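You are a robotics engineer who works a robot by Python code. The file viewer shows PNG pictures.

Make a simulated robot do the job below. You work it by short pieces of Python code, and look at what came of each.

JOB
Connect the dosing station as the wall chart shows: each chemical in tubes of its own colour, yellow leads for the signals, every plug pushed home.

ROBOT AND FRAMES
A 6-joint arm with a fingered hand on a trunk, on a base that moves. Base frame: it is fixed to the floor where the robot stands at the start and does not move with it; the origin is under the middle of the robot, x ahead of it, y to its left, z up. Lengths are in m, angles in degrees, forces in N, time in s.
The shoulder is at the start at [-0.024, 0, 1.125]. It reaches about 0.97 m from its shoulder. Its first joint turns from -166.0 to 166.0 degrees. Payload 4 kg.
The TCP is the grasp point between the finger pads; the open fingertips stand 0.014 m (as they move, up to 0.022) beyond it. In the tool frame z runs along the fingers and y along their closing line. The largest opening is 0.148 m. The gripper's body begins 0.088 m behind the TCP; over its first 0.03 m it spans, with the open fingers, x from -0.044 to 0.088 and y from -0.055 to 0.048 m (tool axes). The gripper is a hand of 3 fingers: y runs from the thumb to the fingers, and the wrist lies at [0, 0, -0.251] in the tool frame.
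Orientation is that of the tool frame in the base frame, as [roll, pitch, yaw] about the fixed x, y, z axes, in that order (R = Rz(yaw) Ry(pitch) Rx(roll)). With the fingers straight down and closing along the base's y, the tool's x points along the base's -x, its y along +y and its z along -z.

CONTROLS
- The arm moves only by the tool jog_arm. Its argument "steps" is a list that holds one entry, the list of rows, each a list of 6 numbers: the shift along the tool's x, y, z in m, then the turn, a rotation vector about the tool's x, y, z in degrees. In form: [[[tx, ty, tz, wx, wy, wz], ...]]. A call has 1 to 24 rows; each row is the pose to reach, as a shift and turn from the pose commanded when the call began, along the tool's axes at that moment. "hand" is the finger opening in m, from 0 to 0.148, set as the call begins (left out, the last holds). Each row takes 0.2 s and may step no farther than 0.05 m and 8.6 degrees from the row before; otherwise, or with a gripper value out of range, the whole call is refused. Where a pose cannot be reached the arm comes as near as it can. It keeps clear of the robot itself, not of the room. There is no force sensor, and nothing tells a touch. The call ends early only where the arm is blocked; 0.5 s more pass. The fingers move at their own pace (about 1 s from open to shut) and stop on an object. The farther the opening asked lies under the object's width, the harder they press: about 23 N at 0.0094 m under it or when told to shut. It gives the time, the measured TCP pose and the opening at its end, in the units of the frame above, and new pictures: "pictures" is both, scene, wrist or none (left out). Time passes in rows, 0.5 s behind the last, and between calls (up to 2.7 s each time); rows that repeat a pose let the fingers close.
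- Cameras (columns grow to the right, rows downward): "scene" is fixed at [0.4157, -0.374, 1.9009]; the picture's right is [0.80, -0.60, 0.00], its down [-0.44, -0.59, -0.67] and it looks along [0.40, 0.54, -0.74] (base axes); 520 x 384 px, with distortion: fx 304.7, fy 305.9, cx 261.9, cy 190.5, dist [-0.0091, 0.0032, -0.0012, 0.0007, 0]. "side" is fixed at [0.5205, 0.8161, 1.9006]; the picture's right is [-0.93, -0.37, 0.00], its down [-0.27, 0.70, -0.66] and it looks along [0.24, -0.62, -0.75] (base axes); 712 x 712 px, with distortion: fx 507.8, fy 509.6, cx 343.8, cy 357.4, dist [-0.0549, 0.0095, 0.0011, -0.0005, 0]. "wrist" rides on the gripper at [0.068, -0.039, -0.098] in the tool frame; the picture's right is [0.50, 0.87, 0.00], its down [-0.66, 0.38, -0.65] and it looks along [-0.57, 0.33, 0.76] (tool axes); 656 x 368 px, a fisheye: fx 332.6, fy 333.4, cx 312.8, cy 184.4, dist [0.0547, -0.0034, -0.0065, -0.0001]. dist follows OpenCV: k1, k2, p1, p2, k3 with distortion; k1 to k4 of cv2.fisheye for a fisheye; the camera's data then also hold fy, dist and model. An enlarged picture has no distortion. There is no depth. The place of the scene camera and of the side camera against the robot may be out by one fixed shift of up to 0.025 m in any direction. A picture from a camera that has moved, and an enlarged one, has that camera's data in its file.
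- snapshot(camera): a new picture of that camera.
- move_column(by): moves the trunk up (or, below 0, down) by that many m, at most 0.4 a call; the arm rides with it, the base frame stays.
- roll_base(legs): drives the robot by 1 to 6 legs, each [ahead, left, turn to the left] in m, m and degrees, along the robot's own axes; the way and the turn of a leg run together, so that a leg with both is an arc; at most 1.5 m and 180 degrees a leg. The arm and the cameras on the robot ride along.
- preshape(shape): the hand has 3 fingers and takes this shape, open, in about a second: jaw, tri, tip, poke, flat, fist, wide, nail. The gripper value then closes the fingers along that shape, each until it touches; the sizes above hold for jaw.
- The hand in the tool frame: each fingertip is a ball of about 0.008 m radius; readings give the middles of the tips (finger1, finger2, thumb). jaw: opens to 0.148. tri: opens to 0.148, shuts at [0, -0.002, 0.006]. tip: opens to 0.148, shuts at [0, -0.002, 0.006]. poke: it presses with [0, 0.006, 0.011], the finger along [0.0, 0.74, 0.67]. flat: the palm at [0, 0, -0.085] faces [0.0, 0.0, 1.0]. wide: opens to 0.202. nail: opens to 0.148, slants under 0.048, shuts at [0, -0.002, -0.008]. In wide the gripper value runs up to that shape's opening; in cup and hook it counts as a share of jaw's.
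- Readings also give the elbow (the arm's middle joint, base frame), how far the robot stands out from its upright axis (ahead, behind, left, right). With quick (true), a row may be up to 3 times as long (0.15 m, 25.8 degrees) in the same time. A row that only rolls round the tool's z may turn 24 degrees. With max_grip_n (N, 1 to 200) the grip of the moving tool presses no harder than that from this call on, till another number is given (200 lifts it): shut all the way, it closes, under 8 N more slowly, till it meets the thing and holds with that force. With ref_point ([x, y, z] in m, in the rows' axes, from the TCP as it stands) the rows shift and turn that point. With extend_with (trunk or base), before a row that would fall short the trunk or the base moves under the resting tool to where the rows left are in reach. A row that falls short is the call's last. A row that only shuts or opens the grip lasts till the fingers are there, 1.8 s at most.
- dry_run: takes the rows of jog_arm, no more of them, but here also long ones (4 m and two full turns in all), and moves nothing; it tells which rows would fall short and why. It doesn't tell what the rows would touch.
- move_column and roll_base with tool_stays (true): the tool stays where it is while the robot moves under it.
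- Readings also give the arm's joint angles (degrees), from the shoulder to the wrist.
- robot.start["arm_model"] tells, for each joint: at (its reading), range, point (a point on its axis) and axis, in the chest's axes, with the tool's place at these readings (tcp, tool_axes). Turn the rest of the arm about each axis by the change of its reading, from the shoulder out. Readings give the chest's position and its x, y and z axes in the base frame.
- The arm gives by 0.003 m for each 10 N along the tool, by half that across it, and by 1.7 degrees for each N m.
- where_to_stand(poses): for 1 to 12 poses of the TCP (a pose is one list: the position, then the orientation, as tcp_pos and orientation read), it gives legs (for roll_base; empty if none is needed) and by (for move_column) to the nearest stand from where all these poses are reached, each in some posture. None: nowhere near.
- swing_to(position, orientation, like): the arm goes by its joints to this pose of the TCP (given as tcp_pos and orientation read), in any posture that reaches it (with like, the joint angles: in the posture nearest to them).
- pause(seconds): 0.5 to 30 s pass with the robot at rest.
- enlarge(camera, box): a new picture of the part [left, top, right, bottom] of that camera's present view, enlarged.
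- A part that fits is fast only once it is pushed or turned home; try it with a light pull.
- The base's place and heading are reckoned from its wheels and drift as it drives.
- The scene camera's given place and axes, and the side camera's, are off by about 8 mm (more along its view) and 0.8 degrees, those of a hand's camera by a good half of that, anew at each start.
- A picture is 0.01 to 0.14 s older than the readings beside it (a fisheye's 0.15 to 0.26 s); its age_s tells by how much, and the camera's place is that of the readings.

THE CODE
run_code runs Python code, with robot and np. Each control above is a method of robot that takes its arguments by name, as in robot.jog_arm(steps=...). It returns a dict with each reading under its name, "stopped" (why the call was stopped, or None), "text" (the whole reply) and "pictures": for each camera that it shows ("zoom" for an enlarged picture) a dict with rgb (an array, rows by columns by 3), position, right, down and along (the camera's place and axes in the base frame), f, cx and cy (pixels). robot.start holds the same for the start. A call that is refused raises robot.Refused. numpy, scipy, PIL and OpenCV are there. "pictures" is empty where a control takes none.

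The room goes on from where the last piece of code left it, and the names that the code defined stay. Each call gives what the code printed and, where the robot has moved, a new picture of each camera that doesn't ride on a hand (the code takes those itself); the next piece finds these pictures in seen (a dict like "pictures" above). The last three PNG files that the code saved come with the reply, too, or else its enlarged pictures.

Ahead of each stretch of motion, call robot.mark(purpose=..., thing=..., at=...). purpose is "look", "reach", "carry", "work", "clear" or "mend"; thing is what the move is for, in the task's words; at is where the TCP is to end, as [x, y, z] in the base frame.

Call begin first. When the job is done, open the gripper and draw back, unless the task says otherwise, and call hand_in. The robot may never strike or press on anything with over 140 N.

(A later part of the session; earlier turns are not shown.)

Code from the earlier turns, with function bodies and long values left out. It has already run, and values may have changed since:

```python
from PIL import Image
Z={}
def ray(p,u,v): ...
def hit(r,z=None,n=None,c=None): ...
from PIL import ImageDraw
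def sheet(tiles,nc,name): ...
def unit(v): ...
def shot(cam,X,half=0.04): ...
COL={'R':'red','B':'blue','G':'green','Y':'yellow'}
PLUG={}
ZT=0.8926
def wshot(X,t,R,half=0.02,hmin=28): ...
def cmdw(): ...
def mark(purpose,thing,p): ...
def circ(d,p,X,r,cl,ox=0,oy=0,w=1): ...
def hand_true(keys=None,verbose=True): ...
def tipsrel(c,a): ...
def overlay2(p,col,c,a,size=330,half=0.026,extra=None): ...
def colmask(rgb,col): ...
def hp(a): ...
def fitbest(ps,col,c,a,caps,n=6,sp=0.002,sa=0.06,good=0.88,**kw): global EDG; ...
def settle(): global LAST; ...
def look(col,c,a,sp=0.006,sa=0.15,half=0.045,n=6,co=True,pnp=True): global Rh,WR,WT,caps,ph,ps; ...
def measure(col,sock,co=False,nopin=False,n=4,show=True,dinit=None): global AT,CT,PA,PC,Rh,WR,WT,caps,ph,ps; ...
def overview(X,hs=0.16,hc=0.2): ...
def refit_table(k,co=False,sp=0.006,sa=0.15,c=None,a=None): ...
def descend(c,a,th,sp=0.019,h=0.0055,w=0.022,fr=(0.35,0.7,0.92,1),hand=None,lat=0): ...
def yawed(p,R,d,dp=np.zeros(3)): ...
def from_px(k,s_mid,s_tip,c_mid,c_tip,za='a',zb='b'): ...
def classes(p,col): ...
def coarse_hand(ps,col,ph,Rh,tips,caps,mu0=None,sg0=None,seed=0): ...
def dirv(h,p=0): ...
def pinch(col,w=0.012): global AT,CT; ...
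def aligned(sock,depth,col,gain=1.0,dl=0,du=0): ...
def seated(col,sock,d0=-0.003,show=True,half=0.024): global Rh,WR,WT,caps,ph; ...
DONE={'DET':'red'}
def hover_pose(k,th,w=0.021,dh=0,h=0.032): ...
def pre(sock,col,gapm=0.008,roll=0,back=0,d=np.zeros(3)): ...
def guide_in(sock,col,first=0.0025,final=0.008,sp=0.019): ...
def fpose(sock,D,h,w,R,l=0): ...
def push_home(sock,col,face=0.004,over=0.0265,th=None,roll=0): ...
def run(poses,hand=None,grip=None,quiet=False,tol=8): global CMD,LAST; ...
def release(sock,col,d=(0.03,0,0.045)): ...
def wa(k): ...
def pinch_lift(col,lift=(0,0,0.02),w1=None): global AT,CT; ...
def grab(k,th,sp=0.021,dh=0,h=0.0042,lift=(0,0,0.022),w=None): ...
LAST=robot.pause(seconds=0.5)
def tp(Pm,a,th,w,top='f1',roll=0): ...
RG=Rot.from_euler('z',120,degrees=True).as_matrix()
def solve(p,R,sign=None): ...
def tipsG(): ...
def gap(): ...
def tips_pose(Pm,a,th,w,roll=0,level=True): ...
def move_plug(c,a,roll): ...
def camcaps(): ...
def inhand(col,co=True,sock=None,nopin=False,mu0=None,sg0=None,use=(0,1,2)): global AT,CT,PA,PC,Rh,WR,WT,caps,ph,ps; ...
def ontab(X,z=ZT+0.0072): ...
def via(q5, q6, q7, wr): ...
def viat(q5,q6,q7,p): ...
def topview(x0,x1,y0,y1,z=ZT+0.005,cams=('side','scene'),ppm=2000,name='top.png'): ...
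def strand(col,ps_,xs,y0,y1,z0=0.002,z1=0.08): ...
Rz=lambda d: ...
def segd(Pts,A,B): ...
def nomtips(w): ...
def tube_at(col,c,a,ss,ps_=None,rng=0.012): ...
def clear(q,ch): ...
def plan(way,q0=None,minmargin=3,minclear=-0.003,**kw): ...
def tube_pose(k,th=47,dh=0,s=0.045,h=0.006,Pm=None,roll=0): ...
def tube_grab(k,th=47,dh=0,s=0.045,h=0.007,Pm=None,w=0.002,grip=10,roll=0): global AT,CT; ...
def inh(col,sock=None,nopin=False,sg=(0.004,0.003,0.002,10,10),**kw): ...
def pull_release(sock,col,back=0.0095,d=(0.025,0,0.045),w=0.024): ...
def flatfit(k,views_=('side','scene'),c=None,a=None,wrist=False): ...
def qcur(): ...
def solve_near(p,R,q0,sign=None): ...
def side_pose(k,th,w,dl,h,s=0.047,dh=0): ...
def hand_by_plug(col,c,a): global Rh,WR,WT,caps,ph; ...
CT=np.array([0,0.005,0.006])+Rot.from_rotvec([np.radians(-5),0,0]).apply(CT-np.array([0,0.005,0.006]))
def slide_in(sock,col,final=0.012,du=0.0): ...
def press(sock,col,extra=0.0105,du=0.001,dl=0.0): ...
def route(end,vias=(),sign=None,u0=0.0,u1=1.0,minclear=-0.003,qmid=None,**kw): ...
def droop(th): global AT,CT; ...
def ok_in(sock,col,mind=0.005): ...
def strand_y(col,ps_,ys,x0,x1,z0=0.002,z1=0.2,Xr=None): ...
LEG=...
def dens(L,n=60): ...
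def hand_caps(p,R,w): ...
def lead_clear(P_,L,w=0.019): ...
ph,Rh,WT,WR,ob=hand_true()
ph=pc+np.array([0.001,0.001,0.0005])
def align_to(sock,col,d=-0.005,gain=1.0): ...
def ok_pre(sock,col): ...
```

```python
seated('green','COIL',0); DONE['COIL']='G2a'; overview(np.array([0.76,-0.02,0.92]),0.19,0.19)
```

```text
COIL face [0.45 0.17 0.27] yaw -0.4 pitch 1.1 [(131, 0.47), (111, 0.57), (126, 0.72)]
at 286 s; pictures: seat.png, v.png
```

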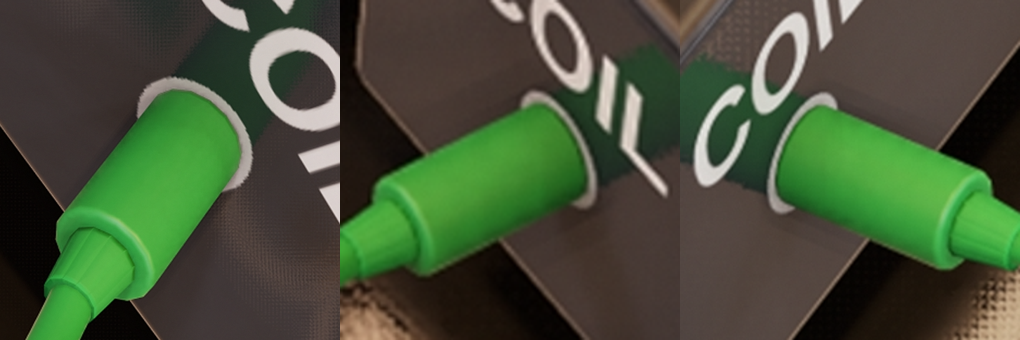

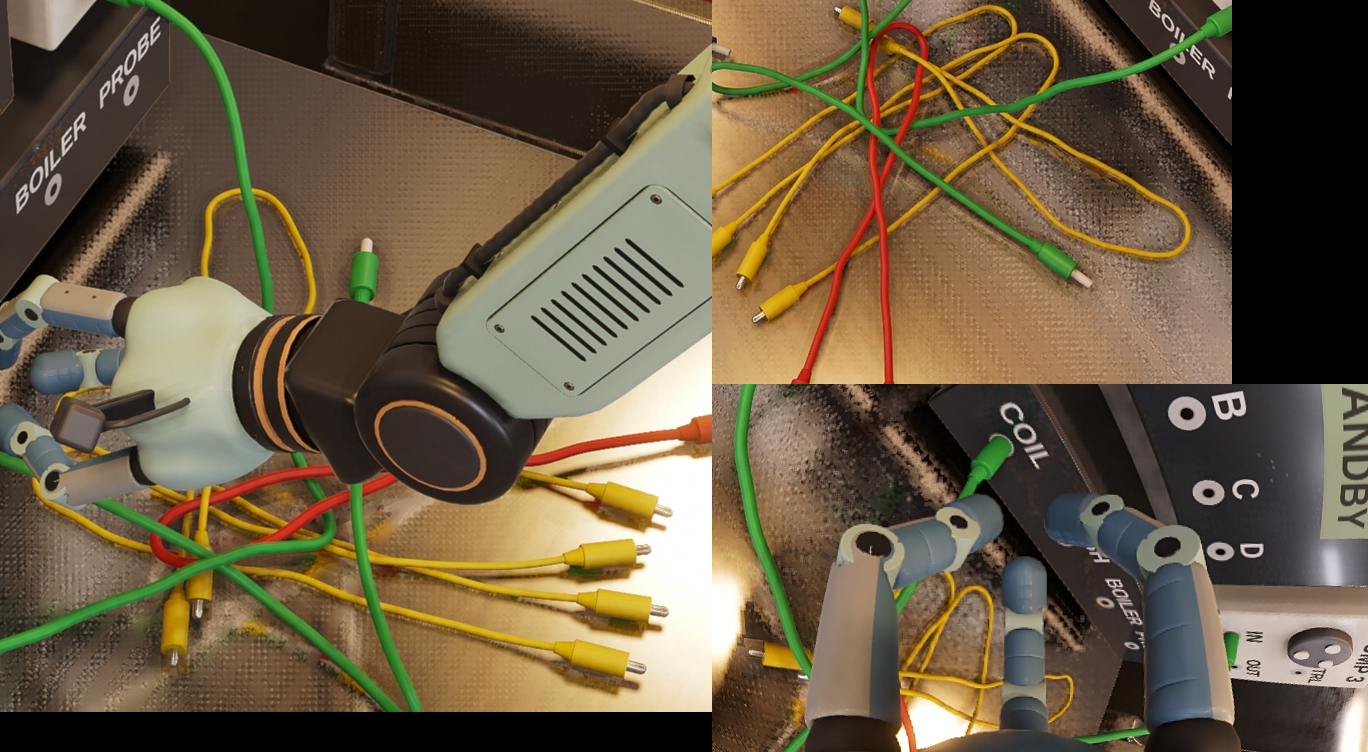

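```python
tl=from_px('G2b',(365,273),(367,239),(1057,261),(1089,283)); sheet(tl,2,'fit.png'); c,a=PLUG['G2b']; print((c[2]-ZT)*1000)
AT=unit([0,-np.cos(np.radians(47)),np.sin(np.radians(47))]); hG=(c-0.044*a)[2]-ZT; print(hG)
hov=tube_pose('G2b',45,15,s=0.044,h=0.042); pc,Rc=cmdw(); print(pc)
P_=route(hov,[[0.80,0.09,1.04],[0.745,-0.01,1.02],[0.755,-0.06,0.975]],sign=-1,u1=0.9)
lead_clear(P_+[tube_pose('G2b',45,15,s=0.044,h=h) for h in (0.025,0.008)],dens(LEG))
```

```text
G2b [ 0.7843 -0.1072  0.9008] heading -74.5 pitch -1.7 [(77, 1.0), (178, 0.9)]
8.163261633758578
0.009450837679374713
[0.8735 0.1358 1.0158]
rows 11 min clear 0.055 table0 at 10 margin 13 min|q6| 27 end q [ 17.  28. 116.  78. -27.  18.]
(0.853 0.127 1.025 h-10 p13 r-0) (0.823 0.110 1.036 h-16 p12 r-0) (0.799 0.089 1.040 h-22 p11 r-0) (0.779 0.065 1.038 h-29 p10 r-0) (0.761 0.038 1.033 h-36 p8 r-0) (0.749 0.010 1.027 h-43 p6 r0) (0.745 -0.017 1.017 h-50 p4 r1) (0.750 -0.047 0.995 h-56 p1 r1) (0.757 -0.061 0.970 h-60 p-1 r1) (0.767 -0.064 0.952 h-60 p-2 r0) (0.772 -0.064 0.942 h-60 p-2 r0) (0.772 -0.064 0.942 h-60 p-2 r0)
101/5 96/4 92/4 83/3 78/3 68/6 55/6 41/7 27/7 13/8 4/8 2/8 5/8
at 286 s; pictures: fit.png
```

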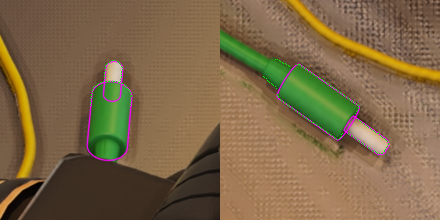

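```python
mark('reach','second green tube just behind its second plug',hov[0]); run(P_,hand=0.019)
```

```text
t 288.9 err [1.4 1.8 0.6] [-0.1 -0.4 -0.1] w 0.0188 tips [[15.1, 8.4, 5.6], [-15.7, 9.3, 6.2], [0.6, -18.0, 6.4]] q [ 17.  28. 116.  78. -28.  18.]
at 289 s; pictures: scene, side
```

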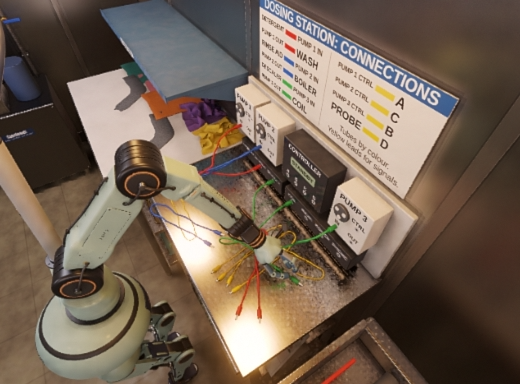

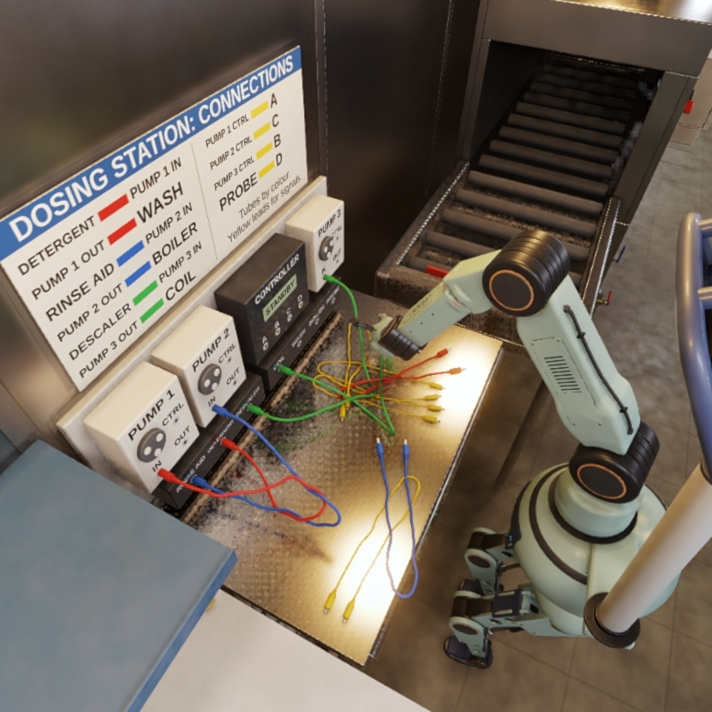

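```python
def hovercheck(k,cams=('scene','side')):
    global ph,Rh,WT,WR
    c,a=PLUG[k]; col=COL[k[0]]; ph,Rh,WT,WR,ob=hand_true(verbose=False); print('socks',len(ob),'true-cmd',((ph-cmdw()[0])*1000).round(1)); tipsrel(c,a)
    X=c-0.03*a+[0,0,0.012]; half=0.055; pp=[wshot(X,WT,WR,half=half)]+[shot(v,X,half) for v in cams]; tl=[]
    for p in pp:
        if p is None: continue
        im=Image.fromarray(p['rgb']); d=ImageDraw.Draw(im)
        for f in LAST['fingertips']: circ(d,p,ph+Rh@f,0.008,(255,0,255))
        q=dict(p); q['rgb']=np.array(im); tl.append(overlay2(q,col,c,a,size=400,half=0.06))
    sheet(tl,3,'fit.png')
hovercheck('G2b')
```

```text
socks 0 true-cmd [1.4 1.8 0.6]
f1 over table 58.7 along -31.6 lat 6.1 up 49.6 dist 50.0
f2 over table 39.6 along -44.4 lat -14.1 up 30.1 dist 33.3
th over table 39.9 along -52.1 lat 16.8 up 30.2 dist 34.6
at 289 s; pictures: fit.png
```

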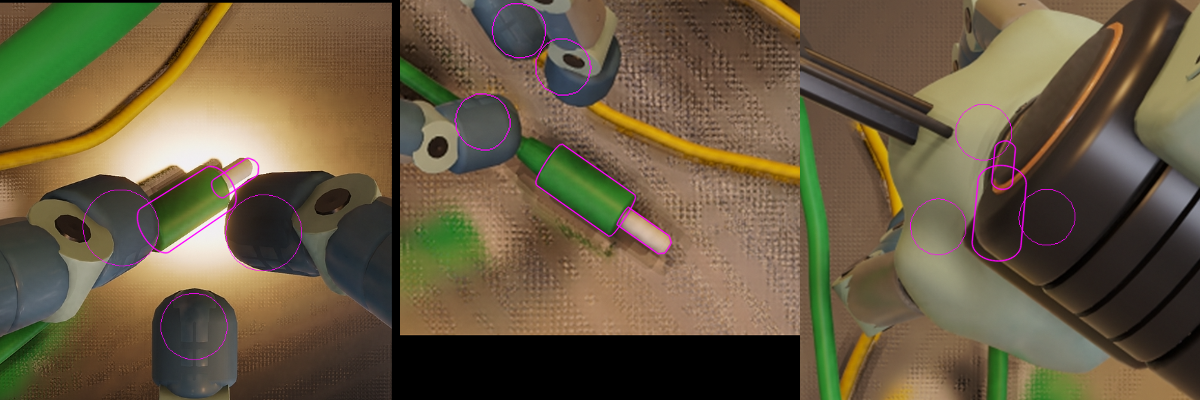

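```python
tube_grab('G2b',46,12,s=0.043,w=0.0)
```

```text
t 290.2 err [2.4 0.6 4.4] [-0.2 -0.6  0.2] w 0.0189 tips [[15.1, 8.4, 5.6], [-14.0, 8.3, 5.9], [0.5, -14.7, 5.3]] q [ 16.  33. 114.  73. -31.  27.]
t 291.3 err [1.3 1.9 3.7] [-0.2 -0.5  0.2] w 0.0018 tips [[7.5, 3.6, 4.6], [-8.3, 6.4, 7.0], [0.5, -9.1, 6.3]] q [ 16.  33. 115.  73. -31.  27.]
at 291 s; pictures: scene, side
```

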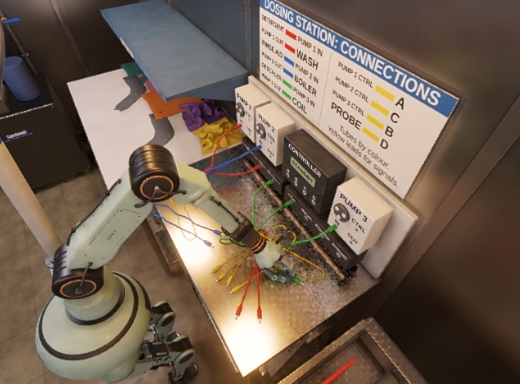

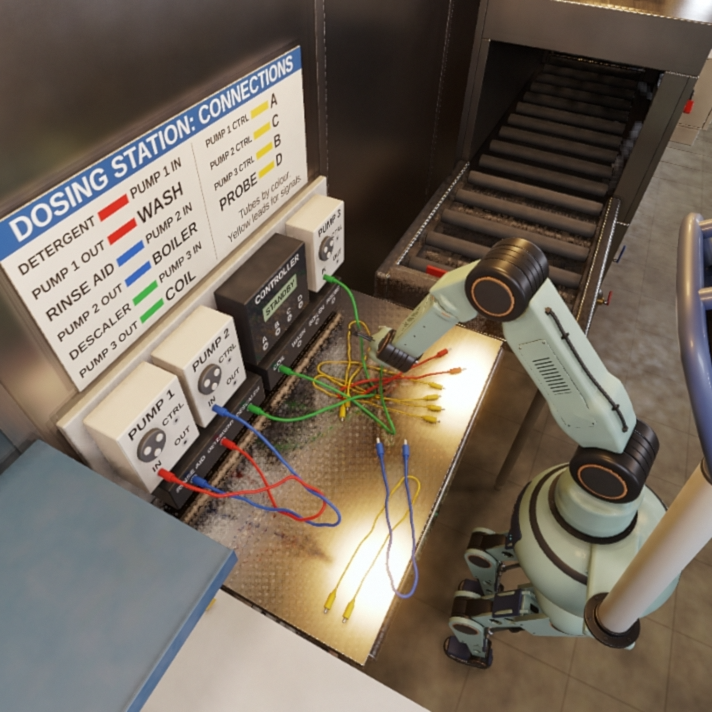

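```python
inh('green'); 
droop(57); pc,Rc=cmdw(); ph=pc+np.array([0.001,0.001,0.001])
end=pre('P3OUT','green',gapm=0.012,roll=0); print(np.degrees(solve(*end)).round(),np.degrees(solve(*end,sign=1)).round())
P_=route(end,[pc+[-0.006,-0.014,0.026],[0.775,-0.14,0.99],[0.81,-0.165,1.06]],sign=-1,u0=0.04,u1=0.92,vp=0.028,vr=6)
lead_clear(P_,dens(LEG),0.003)
```

```text
t 291.3 w 0.0018 gap 17.8 tilt 46.0 side 8.5 | (along,left,up) R,L,top [[-42.9, -9.5, 1.1], [-46.1, 8.0, 1.5], [-37.7, 1.7, 11.6]] [(48, 0.94), (162, 0.91)] socks 0 [ 0.7881 -0.1091  0.9021] heading -70.8 pitch 0.4
[ 45.  31.  91. -94. -43. 129.] [ 45.  31.  91.  86.  43. -51.]
rows 19 min clear 0.033 table0 at 0 margin 24 min|q6| 31 end q [ 45.  31.  91. -94. -43. 129.]
(0.767 -0.074 0.921 h-71 p-10 r0) (0.767 -0.106 0.957 h-61 p-2 r2) (0.773 -0.134 0.981 h-51 p2 r5) (0.781 -0.149 1.009 h-39 p4 r8) (0.797 -0.162 1.043 h-25 p4 r7) (0.825 -0.162 1.070 h-10 p0 r2) (0.856 -0.149 1.080 h-5 p-0 r0) (0.856 -0.149 1.080 h-5 p-0 r0)
12/8 20/8 27/8 35/8 42/8 50/8 57/8 63/8 68/8 73/8 77/8 81/8 84/7 84/7 83/7 79/7 70/7 61/7 56/7
at 291 s; pictures: fit.png
```

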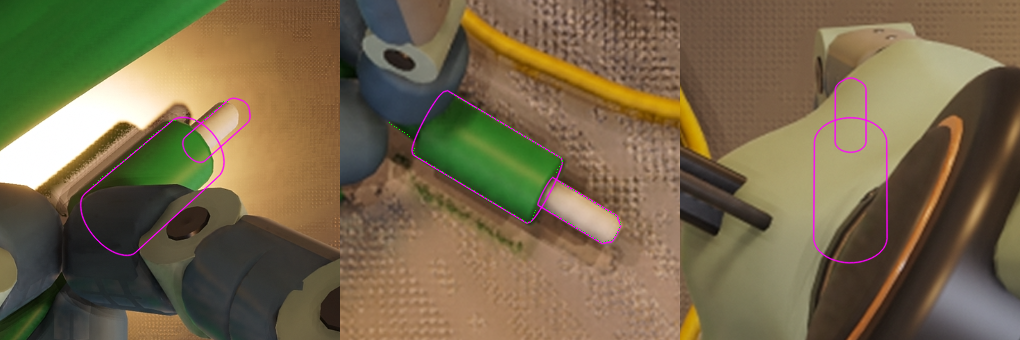

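```python
mark('carry','second plug of the second green tube, to PUMP 3 OUT',end[0]); run(P_)
```

```text
t 295.7 err [0.3 1.4 1. ] [-0.2 -0.4 -0.1] w 0.0002 tips [[5.6, 2.9, 3.6], [-8.0, 6.3, 7.0], [-0.6, -8.6, 6.5]] q [ 45.  30.  92. -93. -42. 128.]
at 296 s; pictures: scene, side
```

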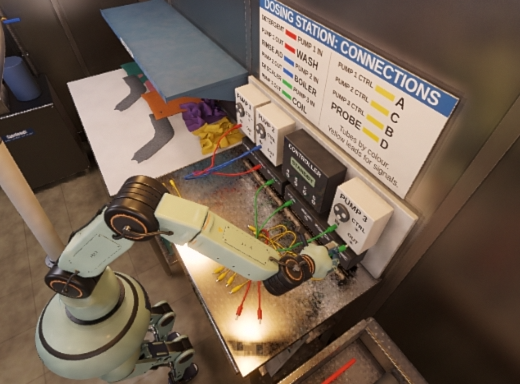

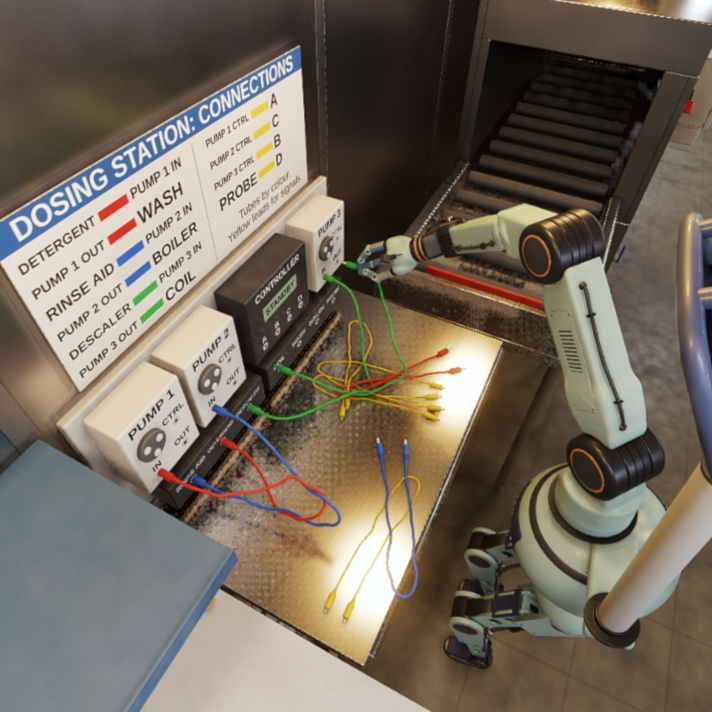

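```python
inh('green',sock='P3OUT')
```

```text
t 295.7 w 0.0002 gap 16.6 tilt 58.8 side 10.8 | (along,left,up) R,L,top [[-43.7, -11.2, 0.2], [-47.8, 4.9, -0.4], [-43.3, -1.2, 10.6]] [(17, 0.53), (137, 0.82), (163, 0.72)] socks 3 [ 0.9054 -0.1542  1.0729] heading -7.7 pitch -1.5
  tip (depth,left,up) [-11.59  -2.42  -0.29] face [-27.49  -1.75   0.11] yaw -2.4 pitch -1.5 hand-cmd [-0.  -0.8  1.2]
at 296 s; pictures: fit.png
```

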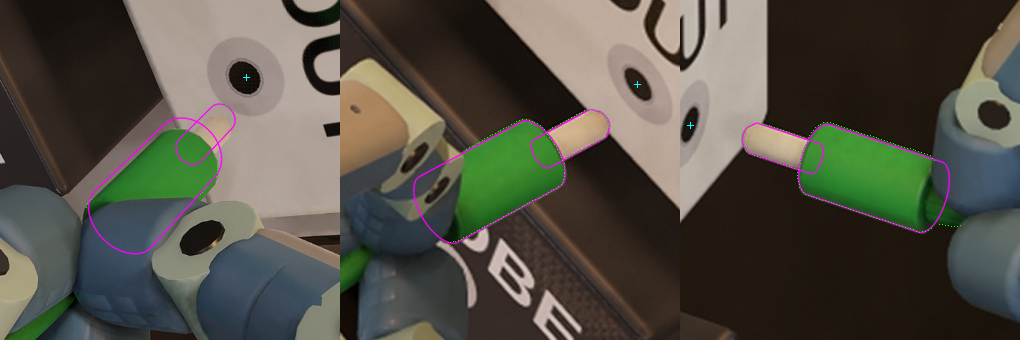

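```python
slide_in('P3OUT','green')
```

```text
t 297.5 err [-0.3  2.1  2.2] [-0.3 -0.  -0.1] w 0.0002 tips [[5.6, 2.9, 3.6], [-8.0, 6.3, 7.0], [-0.6, -8.6, 6.5]] q [ 44.  34.  86. -94. -44. 129.]
at 298 s; pictures: scene, side
```

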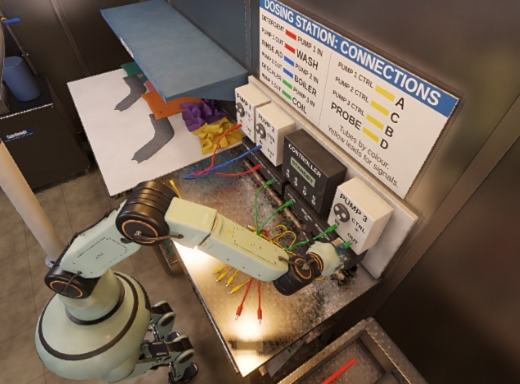

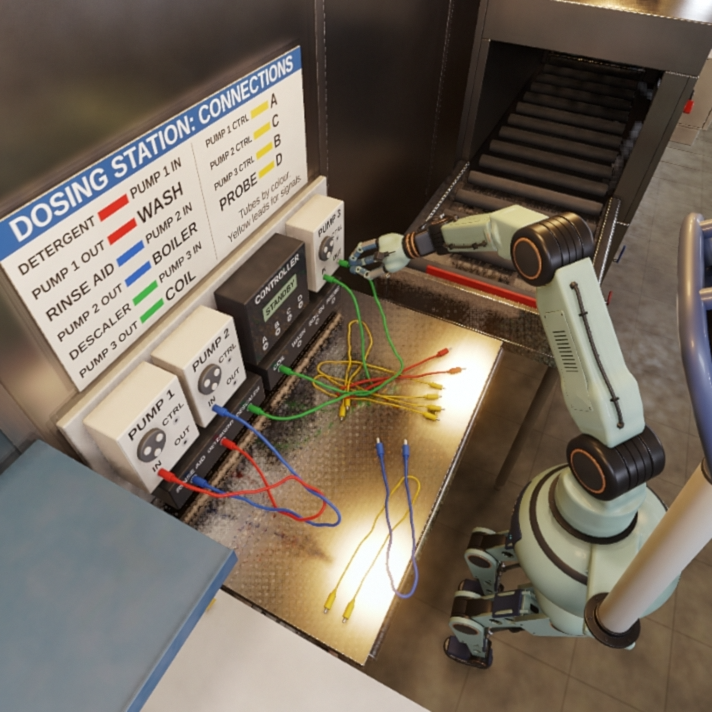

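```python
inh('green',sock='P3OUT',nopin=True,sg=(0.003,0.002,0.002,5,5),use=(1,2))
if ok_in('P3OUT','green'): press('P3OUT','green',du=0.0004)
```

```text
t 297.5 w 0.0002 gap 16.6 tilt 58.5 side 11.4 | (along,left,up) R,L,top [[-41.4, -9.9, 1.2], [-45.6, 6.2, 0.6], [-41.0, 0.1, 11.6]] [(87, 0.92), (116, 0.79)] socks 2 [ 0.9272 -0.1543  1.0729] heading -5.9 pitch 0.1
  tip (depth,left,up) [10.19 -0.01  0.18] face [-5.73  0.15  0.15] yaw -0.6 pitch 0.1 hand-cmd [0.4 1.2 2.2]
t 298.7 err [-7.5  1.7  3. ] [-0.1 -0.1 -0.1] w 0.0 tips [[4.8, 2.1, 3.3], [-9.5, 3.2, 6.8], [0.8, -9.4, 7.2]] q [ 44.  35.  84. -96. -44. 132.]
at 299 s; pictures: scene, side, fit.png
```

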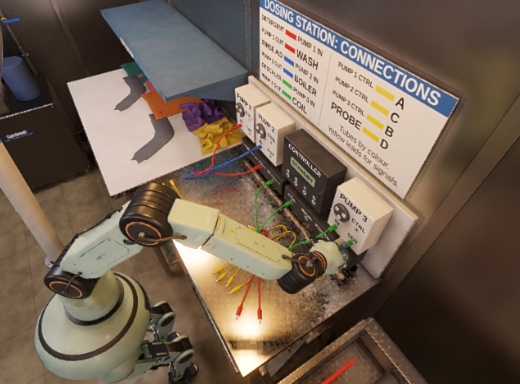

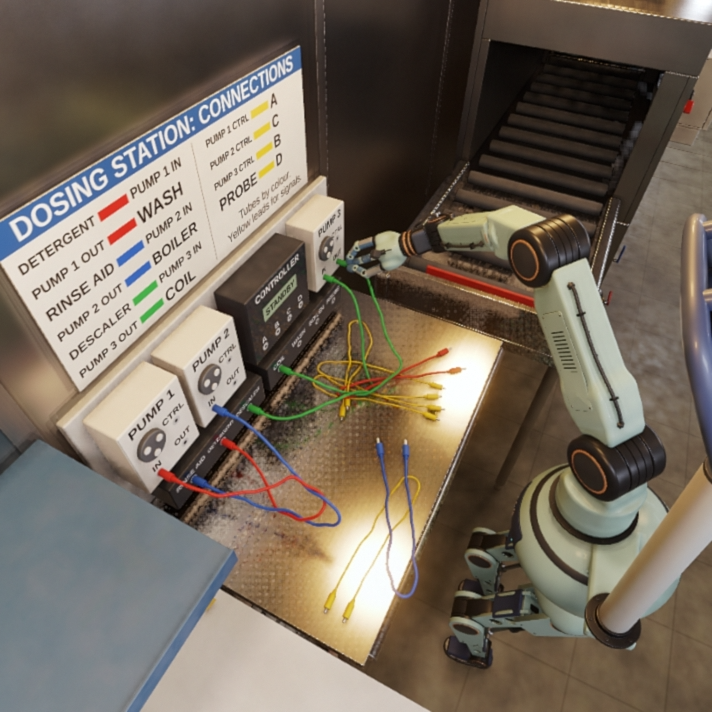

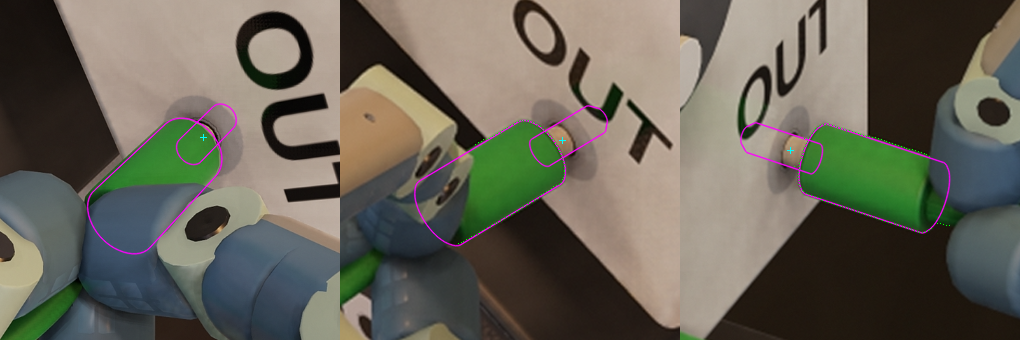

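```python
inh('green',sock='P3OUT',nopin=True,sg=(0.005,0.003,0.002,5,5),use=(1,2))
```

```text
t 298.7 w 0.0 gap 16.3 tilt 57.7 side 10.5 | (along,left,up) R,L,top [[-40.8, -8.7, 0.2], [-42.0, 7.4, 2.2], [-39.0, -0.1, 12.1]] [(81, 0.96), (106, 0.92)] socks 2 [ 0.9335 -0.155   1.073 ] heading -4.9 pitch 0.8
  tip (depth,left,up) [16.49  0.12  0.45] face [0.57 0.02 0.23] yaw 0.4 pitch 0.8 hand-cmd [-6.8  0.6  2.8]
at 299 s; pictures: fit.png
```

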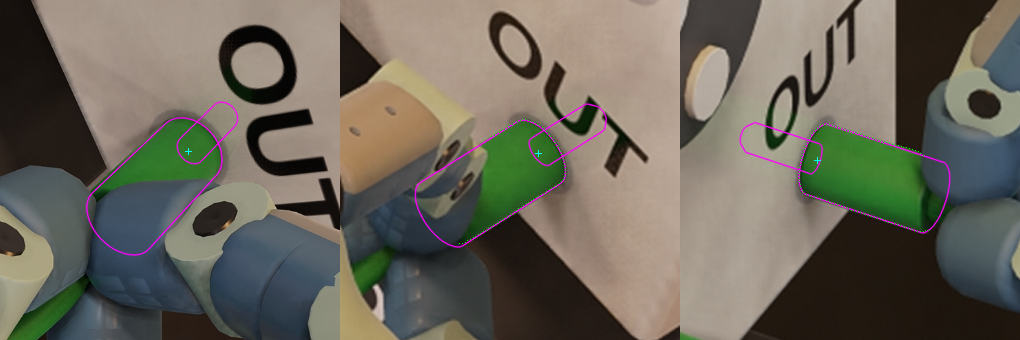

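```python
pull_release('P3OUT','green',back=0.0105,d=(0.045,-0.005,0.036),w=0.022)
```

```text
t 299.5 err [0.8 1.6 3.8] [-0.2 -0.1  0. ] w 0.0 tips [[3.6, 1.5, 3.7], [-9.0, 4.9, 7.3], [0.0, -9.0, 7.3]] q [ 44.  34.  85. -95. -44. 130.]
t 301.6 err [0.3 2.1 2.4] [-0.4 -0.2 -0.2] w 0.0233 tips [[16.6, 9.0, 5.9], [-16.5, 10.2, 5.7], [0.3, -18.5, 6.1]] q [ 48.  28.  91. -97. -47. 130.]
at 302 s; pictures: scene, side
```

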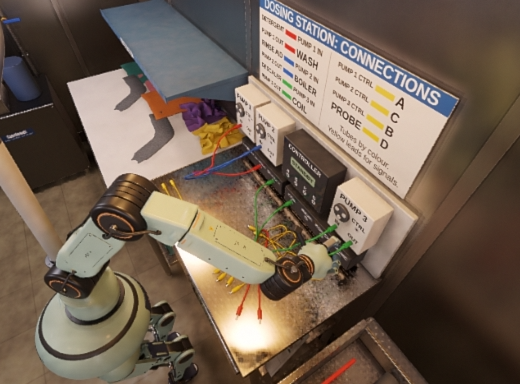

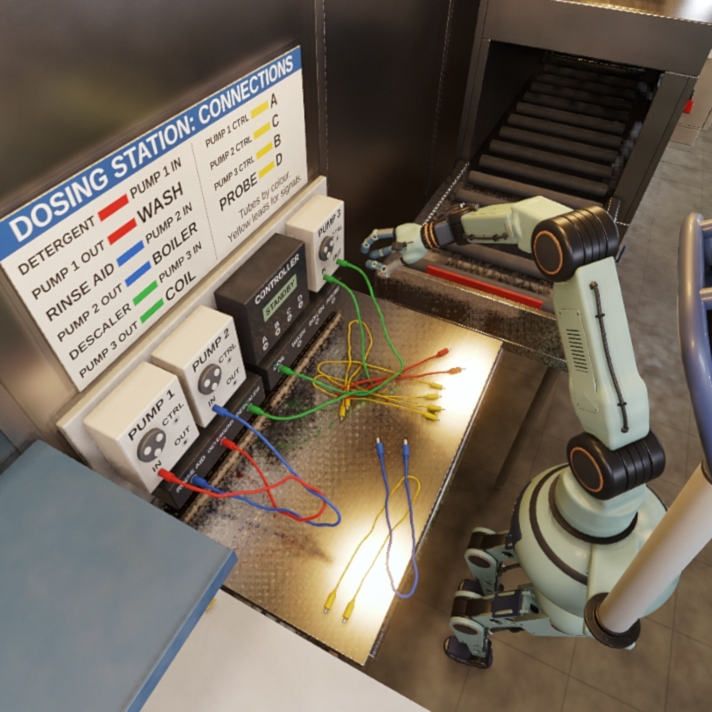

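```python
seated('green','P3OUT',0); DONE['P3OUT']='G2b'; topview(0.46,0.98,-0.22,0.30,ppm=1380); overview(np.array([0.78,0.03,0.94]),0.24,0.22)
```

```text
P3OUT face [0.53 0.09 0.07] yaw -0.5 pitch 0.5 [(120, 0.71), (131, 0.73), (136, 0.77)]
at 302 s; pictures: seat.png, top.png, v.png
```

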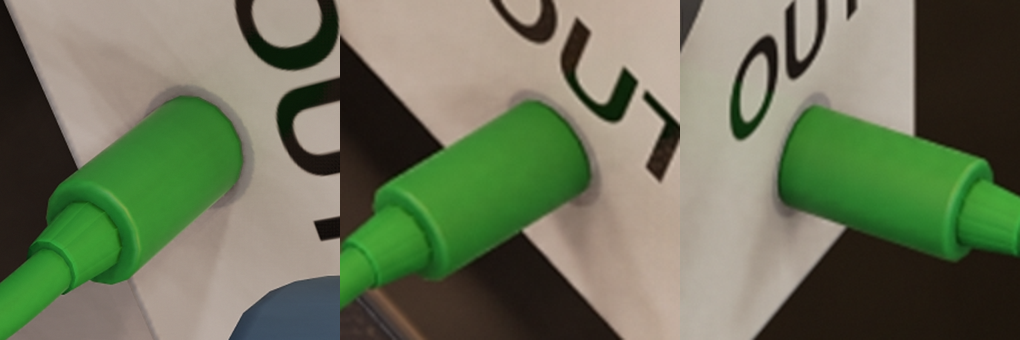

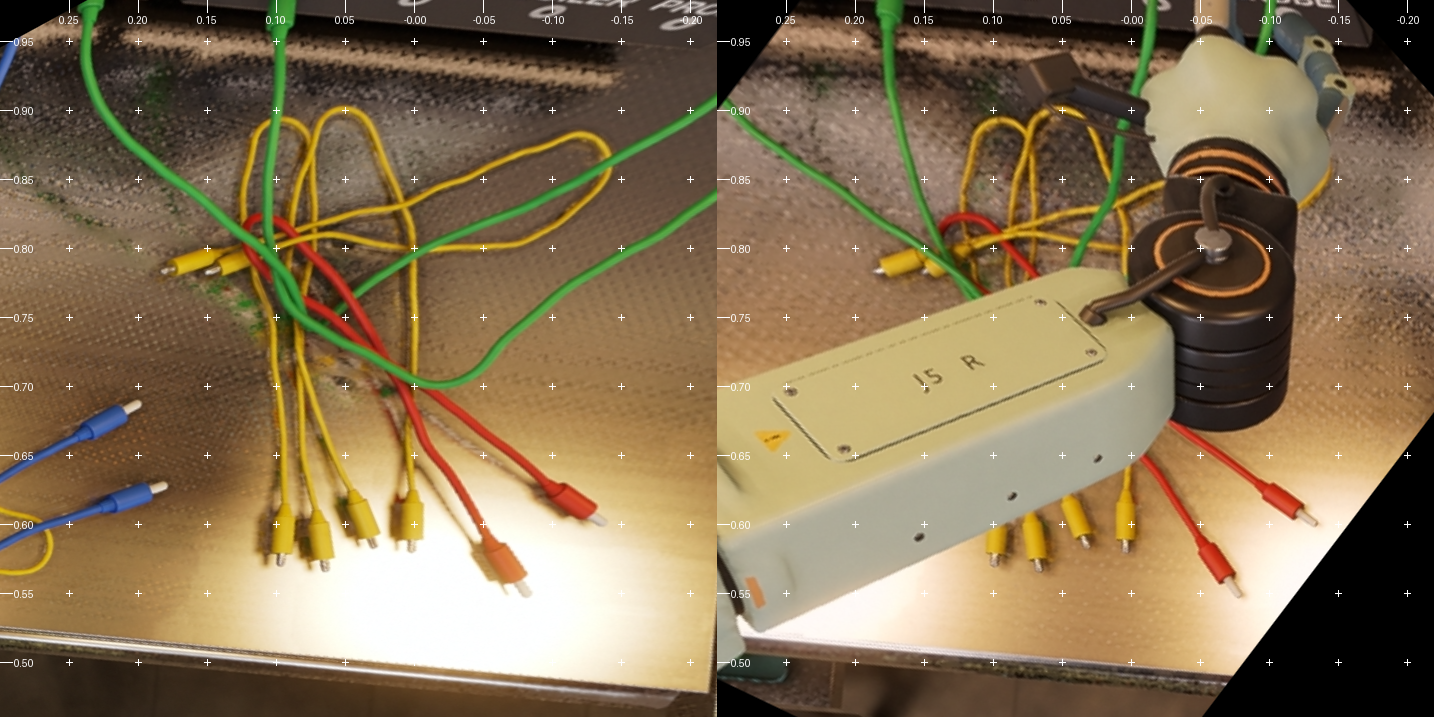

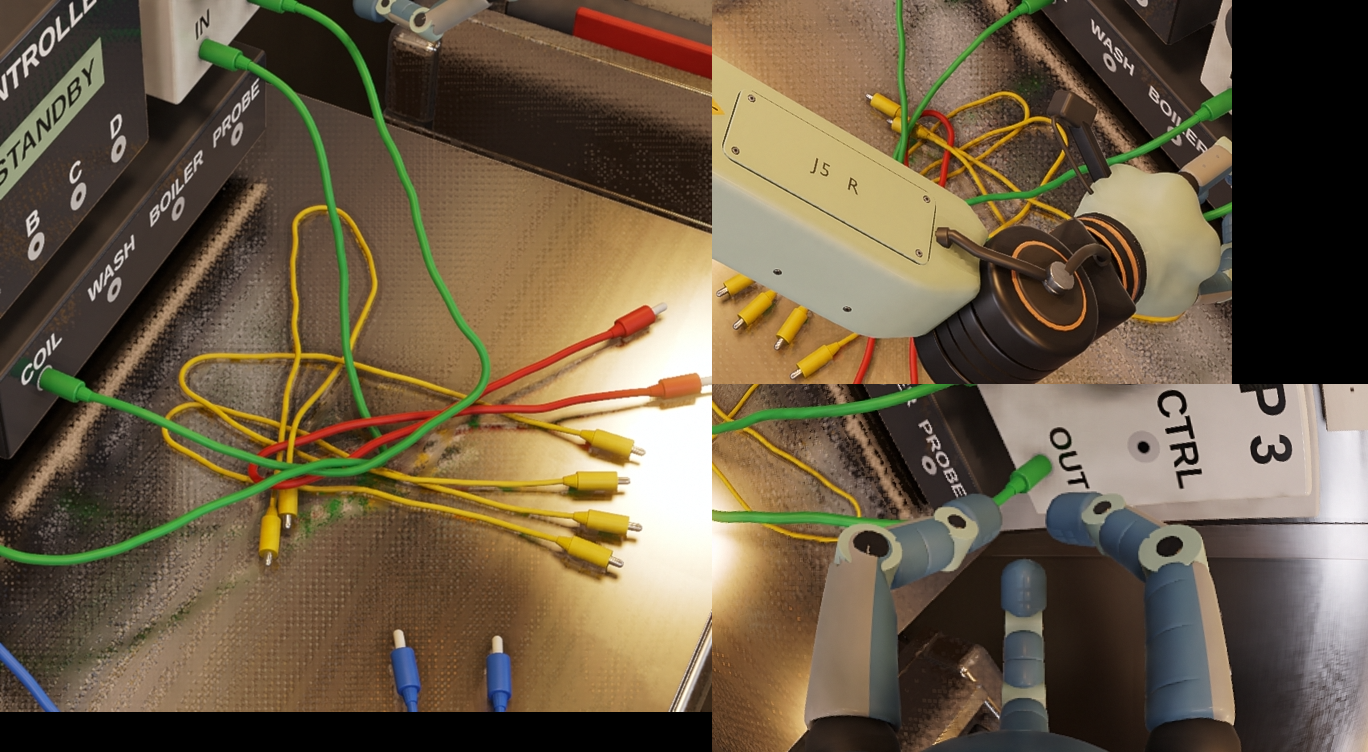

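```python
tl=flatfit('R2a',c=np.array([0.607,-0.125,0.9]),a=dirv(-122))+flatfit('R2b',c=np.array([0.561,-0.073,0.9]),a=dirv(-152)); sheet(tl,4,'fit.png')
tl=refit_table('R2a')+refit_table('R2b'); sheet(tl,4,'fit.png')
X=np.array([0.82,-0.1,1.0]); pa=shot('side',X,0.16); pw=wshot(np.array([0.86,-0.11,1.02]),WT,WR,half=0.13)
strand_y('green',[pa,pw],np.arange(-0.15,-0.02,0.015),0.70,0.92,z0=0.03)
for uv in [(385,140),(425,250),(470,335),(487,372),(455,410),(400,445),(340,465)]:
    print(uv,[hit(ray(Z['a'],*uv),z=ZT+h)[:2].round(3).tolist() for h in (0.04,0.08,0.12)])
```

```text
R2a [ 0.6087 -0.1224  0.8998] heading -125.0 pitch -0.0 [(170, 0.97), (177, 0.89)]
R2b [ 0.5607 -0.0709  0.9002] heading -145.2 pitch 0.7 [(189, 0.96), (183, 0.97)]
R2a [ 0.6087 -0.1224  0.8999] heading -125.0 pitch 0.0 [(170, 0.97), (176, 0.88)]
R2b [ 0.5607 -0.0709  0.9002] heading -145.2 pitch 0.7 [(189, 0.97), (182, 0.96)]
-0.15 [(0.906, 182.0)]
-0.135 [(0.8668, 44.0)]
-0.12 [(0.8547, 31.0), (0.8308, 157.0)]
-0.105 [(0.8168, 141.0)]
-0.09 [(0.8014, 130.0)]
-0.075 [(0.7863, 120.0), (0.8727, 170.0), (0.8771, 177.0), (0.9131, 180.0)]
-0.06 [(0.8464, 149.0), (0.8078, 198.0)]
-0.045 [(0.8332, 130.0), (0.7899, 177.0)]
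-0.03 [(0.8193, 105.0)]
(385, 140) [[0.839, -0.192], [0.826, -0.15], [0.812, -0.108]]
(425, 250) [[0.772, -0.092], [0.761, -0.054], [0.751, -0.016]]
(470, 335) [[0.716, -0.025], [0.708, 0.01], [0.7, 0.045]]
(487, 372) [[0.695, 0.003], [0.688, 0.037], [0.68, 0.071]]
(455, 410) [[0.705, 0.043], [0.697, 0.075], [0.689, 0.108]]
(400, 445) [[0.729, 0.085], [0.72, 0.116], [0.711, 0.146]]
(340, 465) [[0.76, 0.115], [0.75, 0.145], [0.74, 0.174]]
at 302 s; pictures: fit.png
```

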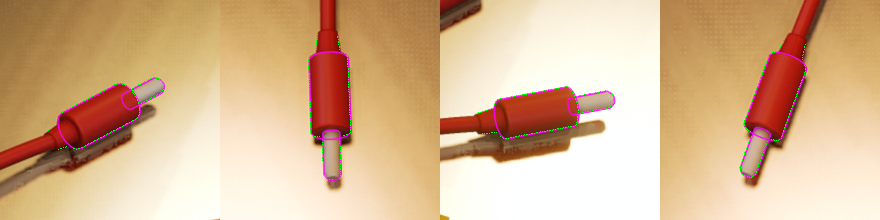

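```python
def mkL(L): L=np.array(L,float); L[:,2]=ZT+L[:,2]/1000; return dens(L)
ARC=mkL([(0.897,-0.152,180),(0.86,-0.14,172),(0.83,-0.12,157),(0.80,-0.09,130),(0.786,-0.075,120),(0.755,-0.035,100),(0.708,0.01,80),(0.69,0.03,70),(0.70,0.06,60),(0.725,0.10,55),(0.76,0.115,45)])
AT=unit([0,-np.cos(np.radians(47)),np.sin(np.radians(47))])
for dh in (0,10,20): lead_clear([tube_pose('R2a',45,dh,s=0.044,h=h) for h in (0.04,0.025,0.008)],ARC)
hov=tube_pose('R2a',45,17,s=0.044,h=0.04); pc,Rc=cmdw(); print(pc)
P_=route(hov,[[0.75,-0.17,1.09],[0.66,-0.135,1.02]],sign=-1,u1=0.92); lead_clear(P_,ARC)
```

```text
6/9 -4/9 -15/9
12/9 2/9 -9/9
19/9 9/9 -0/9
[ 0.84   -0.1539  1.115 ]
rows 23 min clear 0.053 table0 at 22 margin 13 min|q6| 48 end q [ 18.  29. 114. 119. -51.  20.]
(0.826 -0.159 1.113 h2 p14 r2) (0.779 -0.168 1.101 h-19 p22 r11) (0.745 -0.170 1.088 h-38 p25 r15) (0.714 -0.164 1.071 h-54 p25 r15) (0.686 -0.152 1.050 h-68 p22 r12) (0.663 -0.138 1.025 h-83 p17 r9) (0.647 -0.119 0.993 h-100 p7 r6) (0.635 -0.092 0.950 h-109 p-2 r1) (0.634 -0.086 0.940 h-108 p-2 r0)
35/6 42/6 48/6 55/6 60/6 65/6 71/6 74/7 77/7 78/8 76/8 75/8 73/8 71/8 68/8 66/8 63/8 60/8 54/9 46/9 38/9 25/9 17/9
at 302 s; pictures: none, as the robot has not moved
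```

```python
mark('reach','second red tube just behind its first plug',hov[0]); run(P_,hand=0.019)
```

```text
t 306.5 err [ 1.2  1.4 -1. ] [-0.1 -0.2  0.1] w 0.0199 tips [[14.8, 7.6, 6.1], [-15.1, 9.4, 6.2], [0.7, -16.9, 5.8]] q [ 17.  29. 114. 118. -51.  20.]
at 306 s; pictures: scene, side
```

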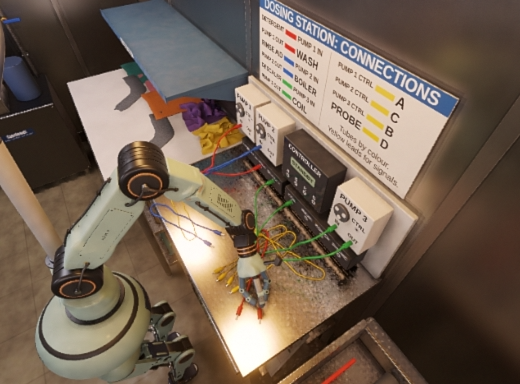

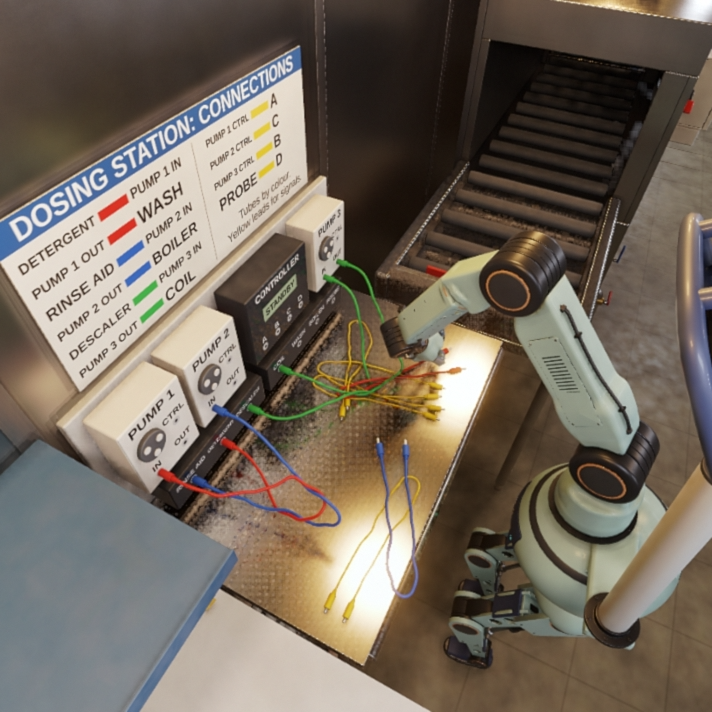

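```python
hovercheck('R2a'); topview(0.50,0.98,-0.22,0.26,ppm=1400,z=ZT+0.05)
```

```text
socks 0 true-cmd [ 1.2  1.4 -1. ]
f1 over table 54.2 along -31.1 lat 5.6 up 47.0 dist 47.3
f2 over table 36.4 along -43.1 lat -15.3 up 29.2 dist 32.9
th over table 37.2 along -52.0 lat 14.0 up 29.9 dist 33.1
at 306 s; pictures: fit.png, top.png
```

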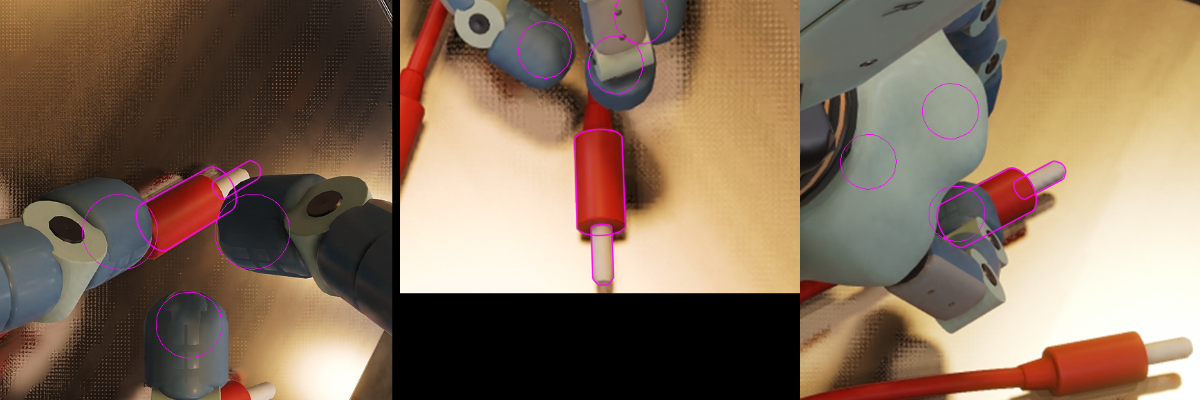

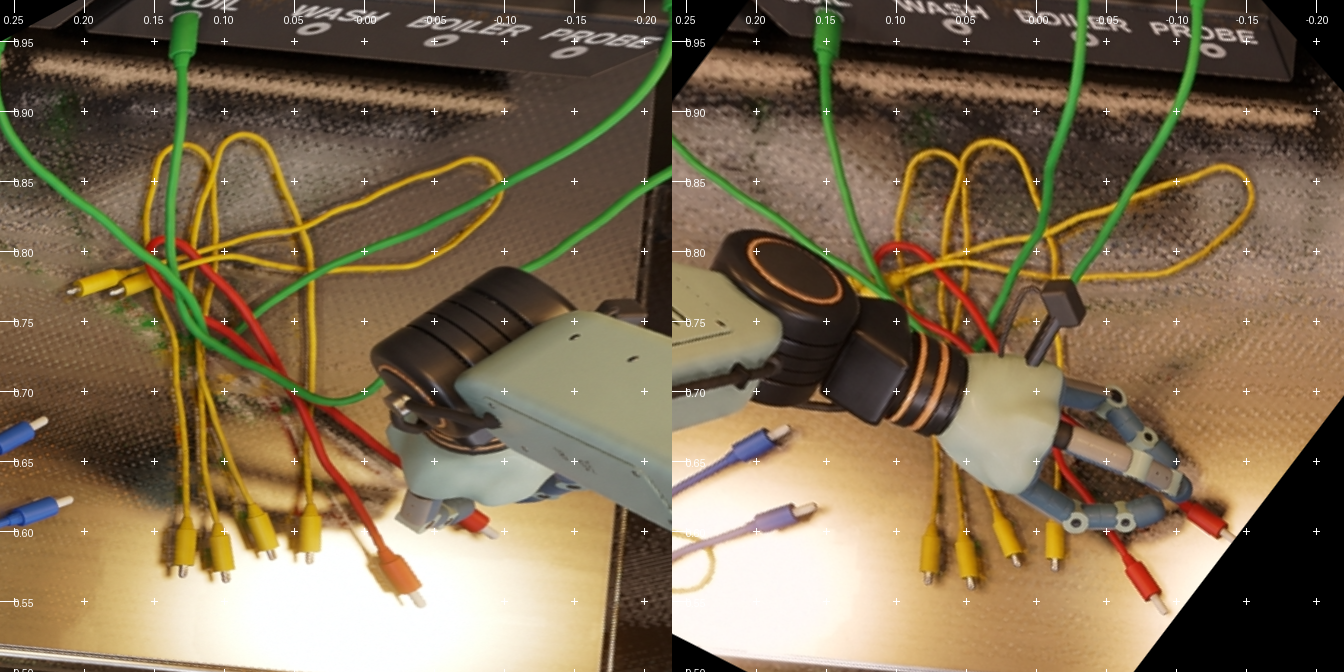

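```python
tube_grab('R2a',46,14,s=0.044,w=0.0)
```

```text
t 307.7 err [1.2 1.1 2.2] [-0.3 -0.4  0. ] w 0.02 tips [[14.8, 7.6, 6.1], [-15.0, 9.3, 5.7], [-0.3, -15.8, 5.5]] q [ 17.  34. 112. 118. -51.  25.]
t 308.8 err [1.7 2.9 2.3] [-0.3 -0.4  0. ] w 0.0 tips [[6.9, 4.0, 7.1], [-8.6, 7.4, 7.7], [-0.3, -7.6, 7.6]] q [ 17.  34. 112. 118. -51.  25.]
at 309 s; pictures: scene, side
```

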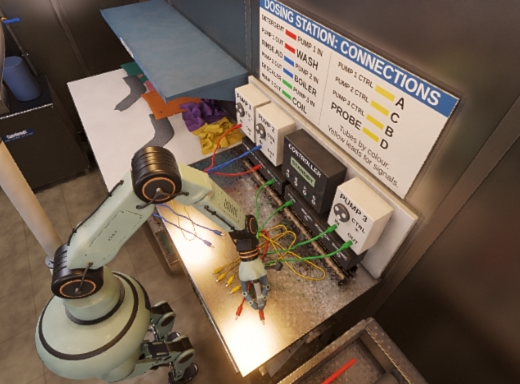

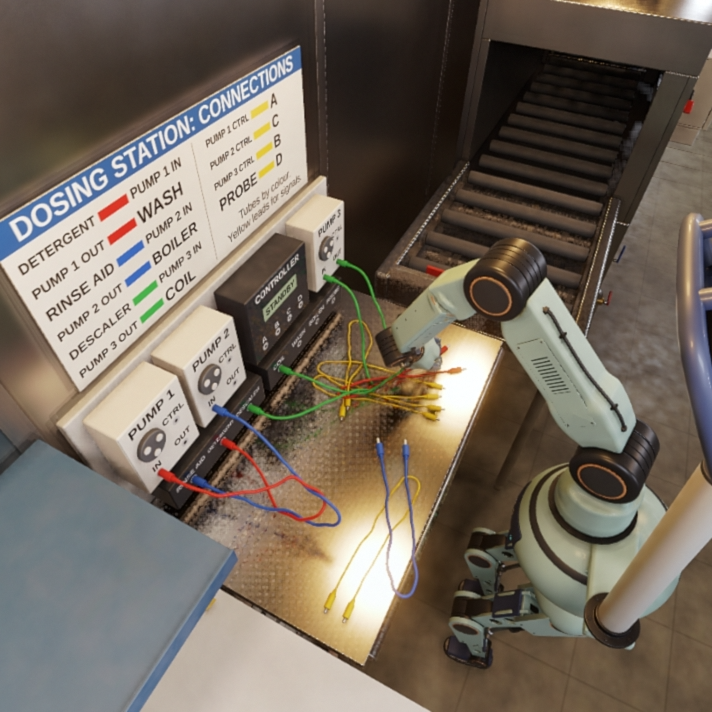

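```python
inh('red'); 
droop(57); pc,Rc=cmdw(); ph=pc+np.array([0.001,0.001,0.001]); LEG2=dens(LEG)
end=pre('WASH','red',gapm=0.012,roll=-8); print(np.degrees(solve(*end)).round())
P_=route(end,[pc+[-0.006,-0.012,0.03],[0.645,-0.105,0.995],[0.69,-0.04,1.035],[0.76,0.04,1.035],[0.83,0.06,1.0]],sign=-1,u0=0.03,u1=0.8,vp=0.028,vr=6)
lead_clear(P_,ARC,0.003); lead_clear(P_,LEG2,0.003); print([round(float(segd(np.r_[ARC,LEG2],p,p+R@RG@(CT+0.016*AT)).min()*1000)) for p,R in P_])
```

```text
t 308.8 w 0.0 gap 17.1 tilt 44.1 side 4.0 | (along,left,up) R,L,top [[-45.3, -10.5, 2.4], [-46.8, 6.6, 2.2], [-38.0, 0.8, 11.0]] [(75, 0.84), (153, 0.76), (112, 0.37)] socks 0 [ 0.614  -0.1288  0.9019] heading -115.0 pitch 2.0
[ 19.  29. 118. -22. -33.  64.]
rows 25 min clear 0.037 table0 at 0 margin 5 min|q6| 33 end q [ 19.  29. 118. -22. -33.  64.]
(0.628 -0.095 0.924 h-115 p-11 r1) (0.645 -0.105 0.995 h-93 p-2 r5) (0.671 -0.070 1.027 h-70 p2 r3) (0.704 -0.021 1.035 h-47 p3 r-0) (0.748 0.032 1.035 h-24 p2 r-4) (0.828 0.060 1.001 h-7 p0 r-8) (0.873 0.057 0.966 h-5 p-0 r-8) (0.873 0.057 0.966 h-5 p-0 r-8)
9/9 27/9 40/9 49/8 50/8 47/8 44/8 42/8 43/8 45/8 43/7 39/6 33/6 32/6 32/3 34/3 37/4 42/4 42/5 40/5 44/5 47/8 49/8 47/9 46/9
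100/9 110/12 117/12 124/8 123/8 122/8 121/8 121/8 122/8 123/7 119/7 111/6 103/6 97/6 92/6 89/6 83/3 76/3 67/3 54/4 42/4 30/5 21/5 17/5 16/5
[140, 139, 135, 131, 127, 121, 113, 104, 94, 85, 71, 53, 36, 27, 35, 51, 51, 59, 71, 82, 82, 82, 85, 87, 89]
at 309 s; pictures: fit.png
```

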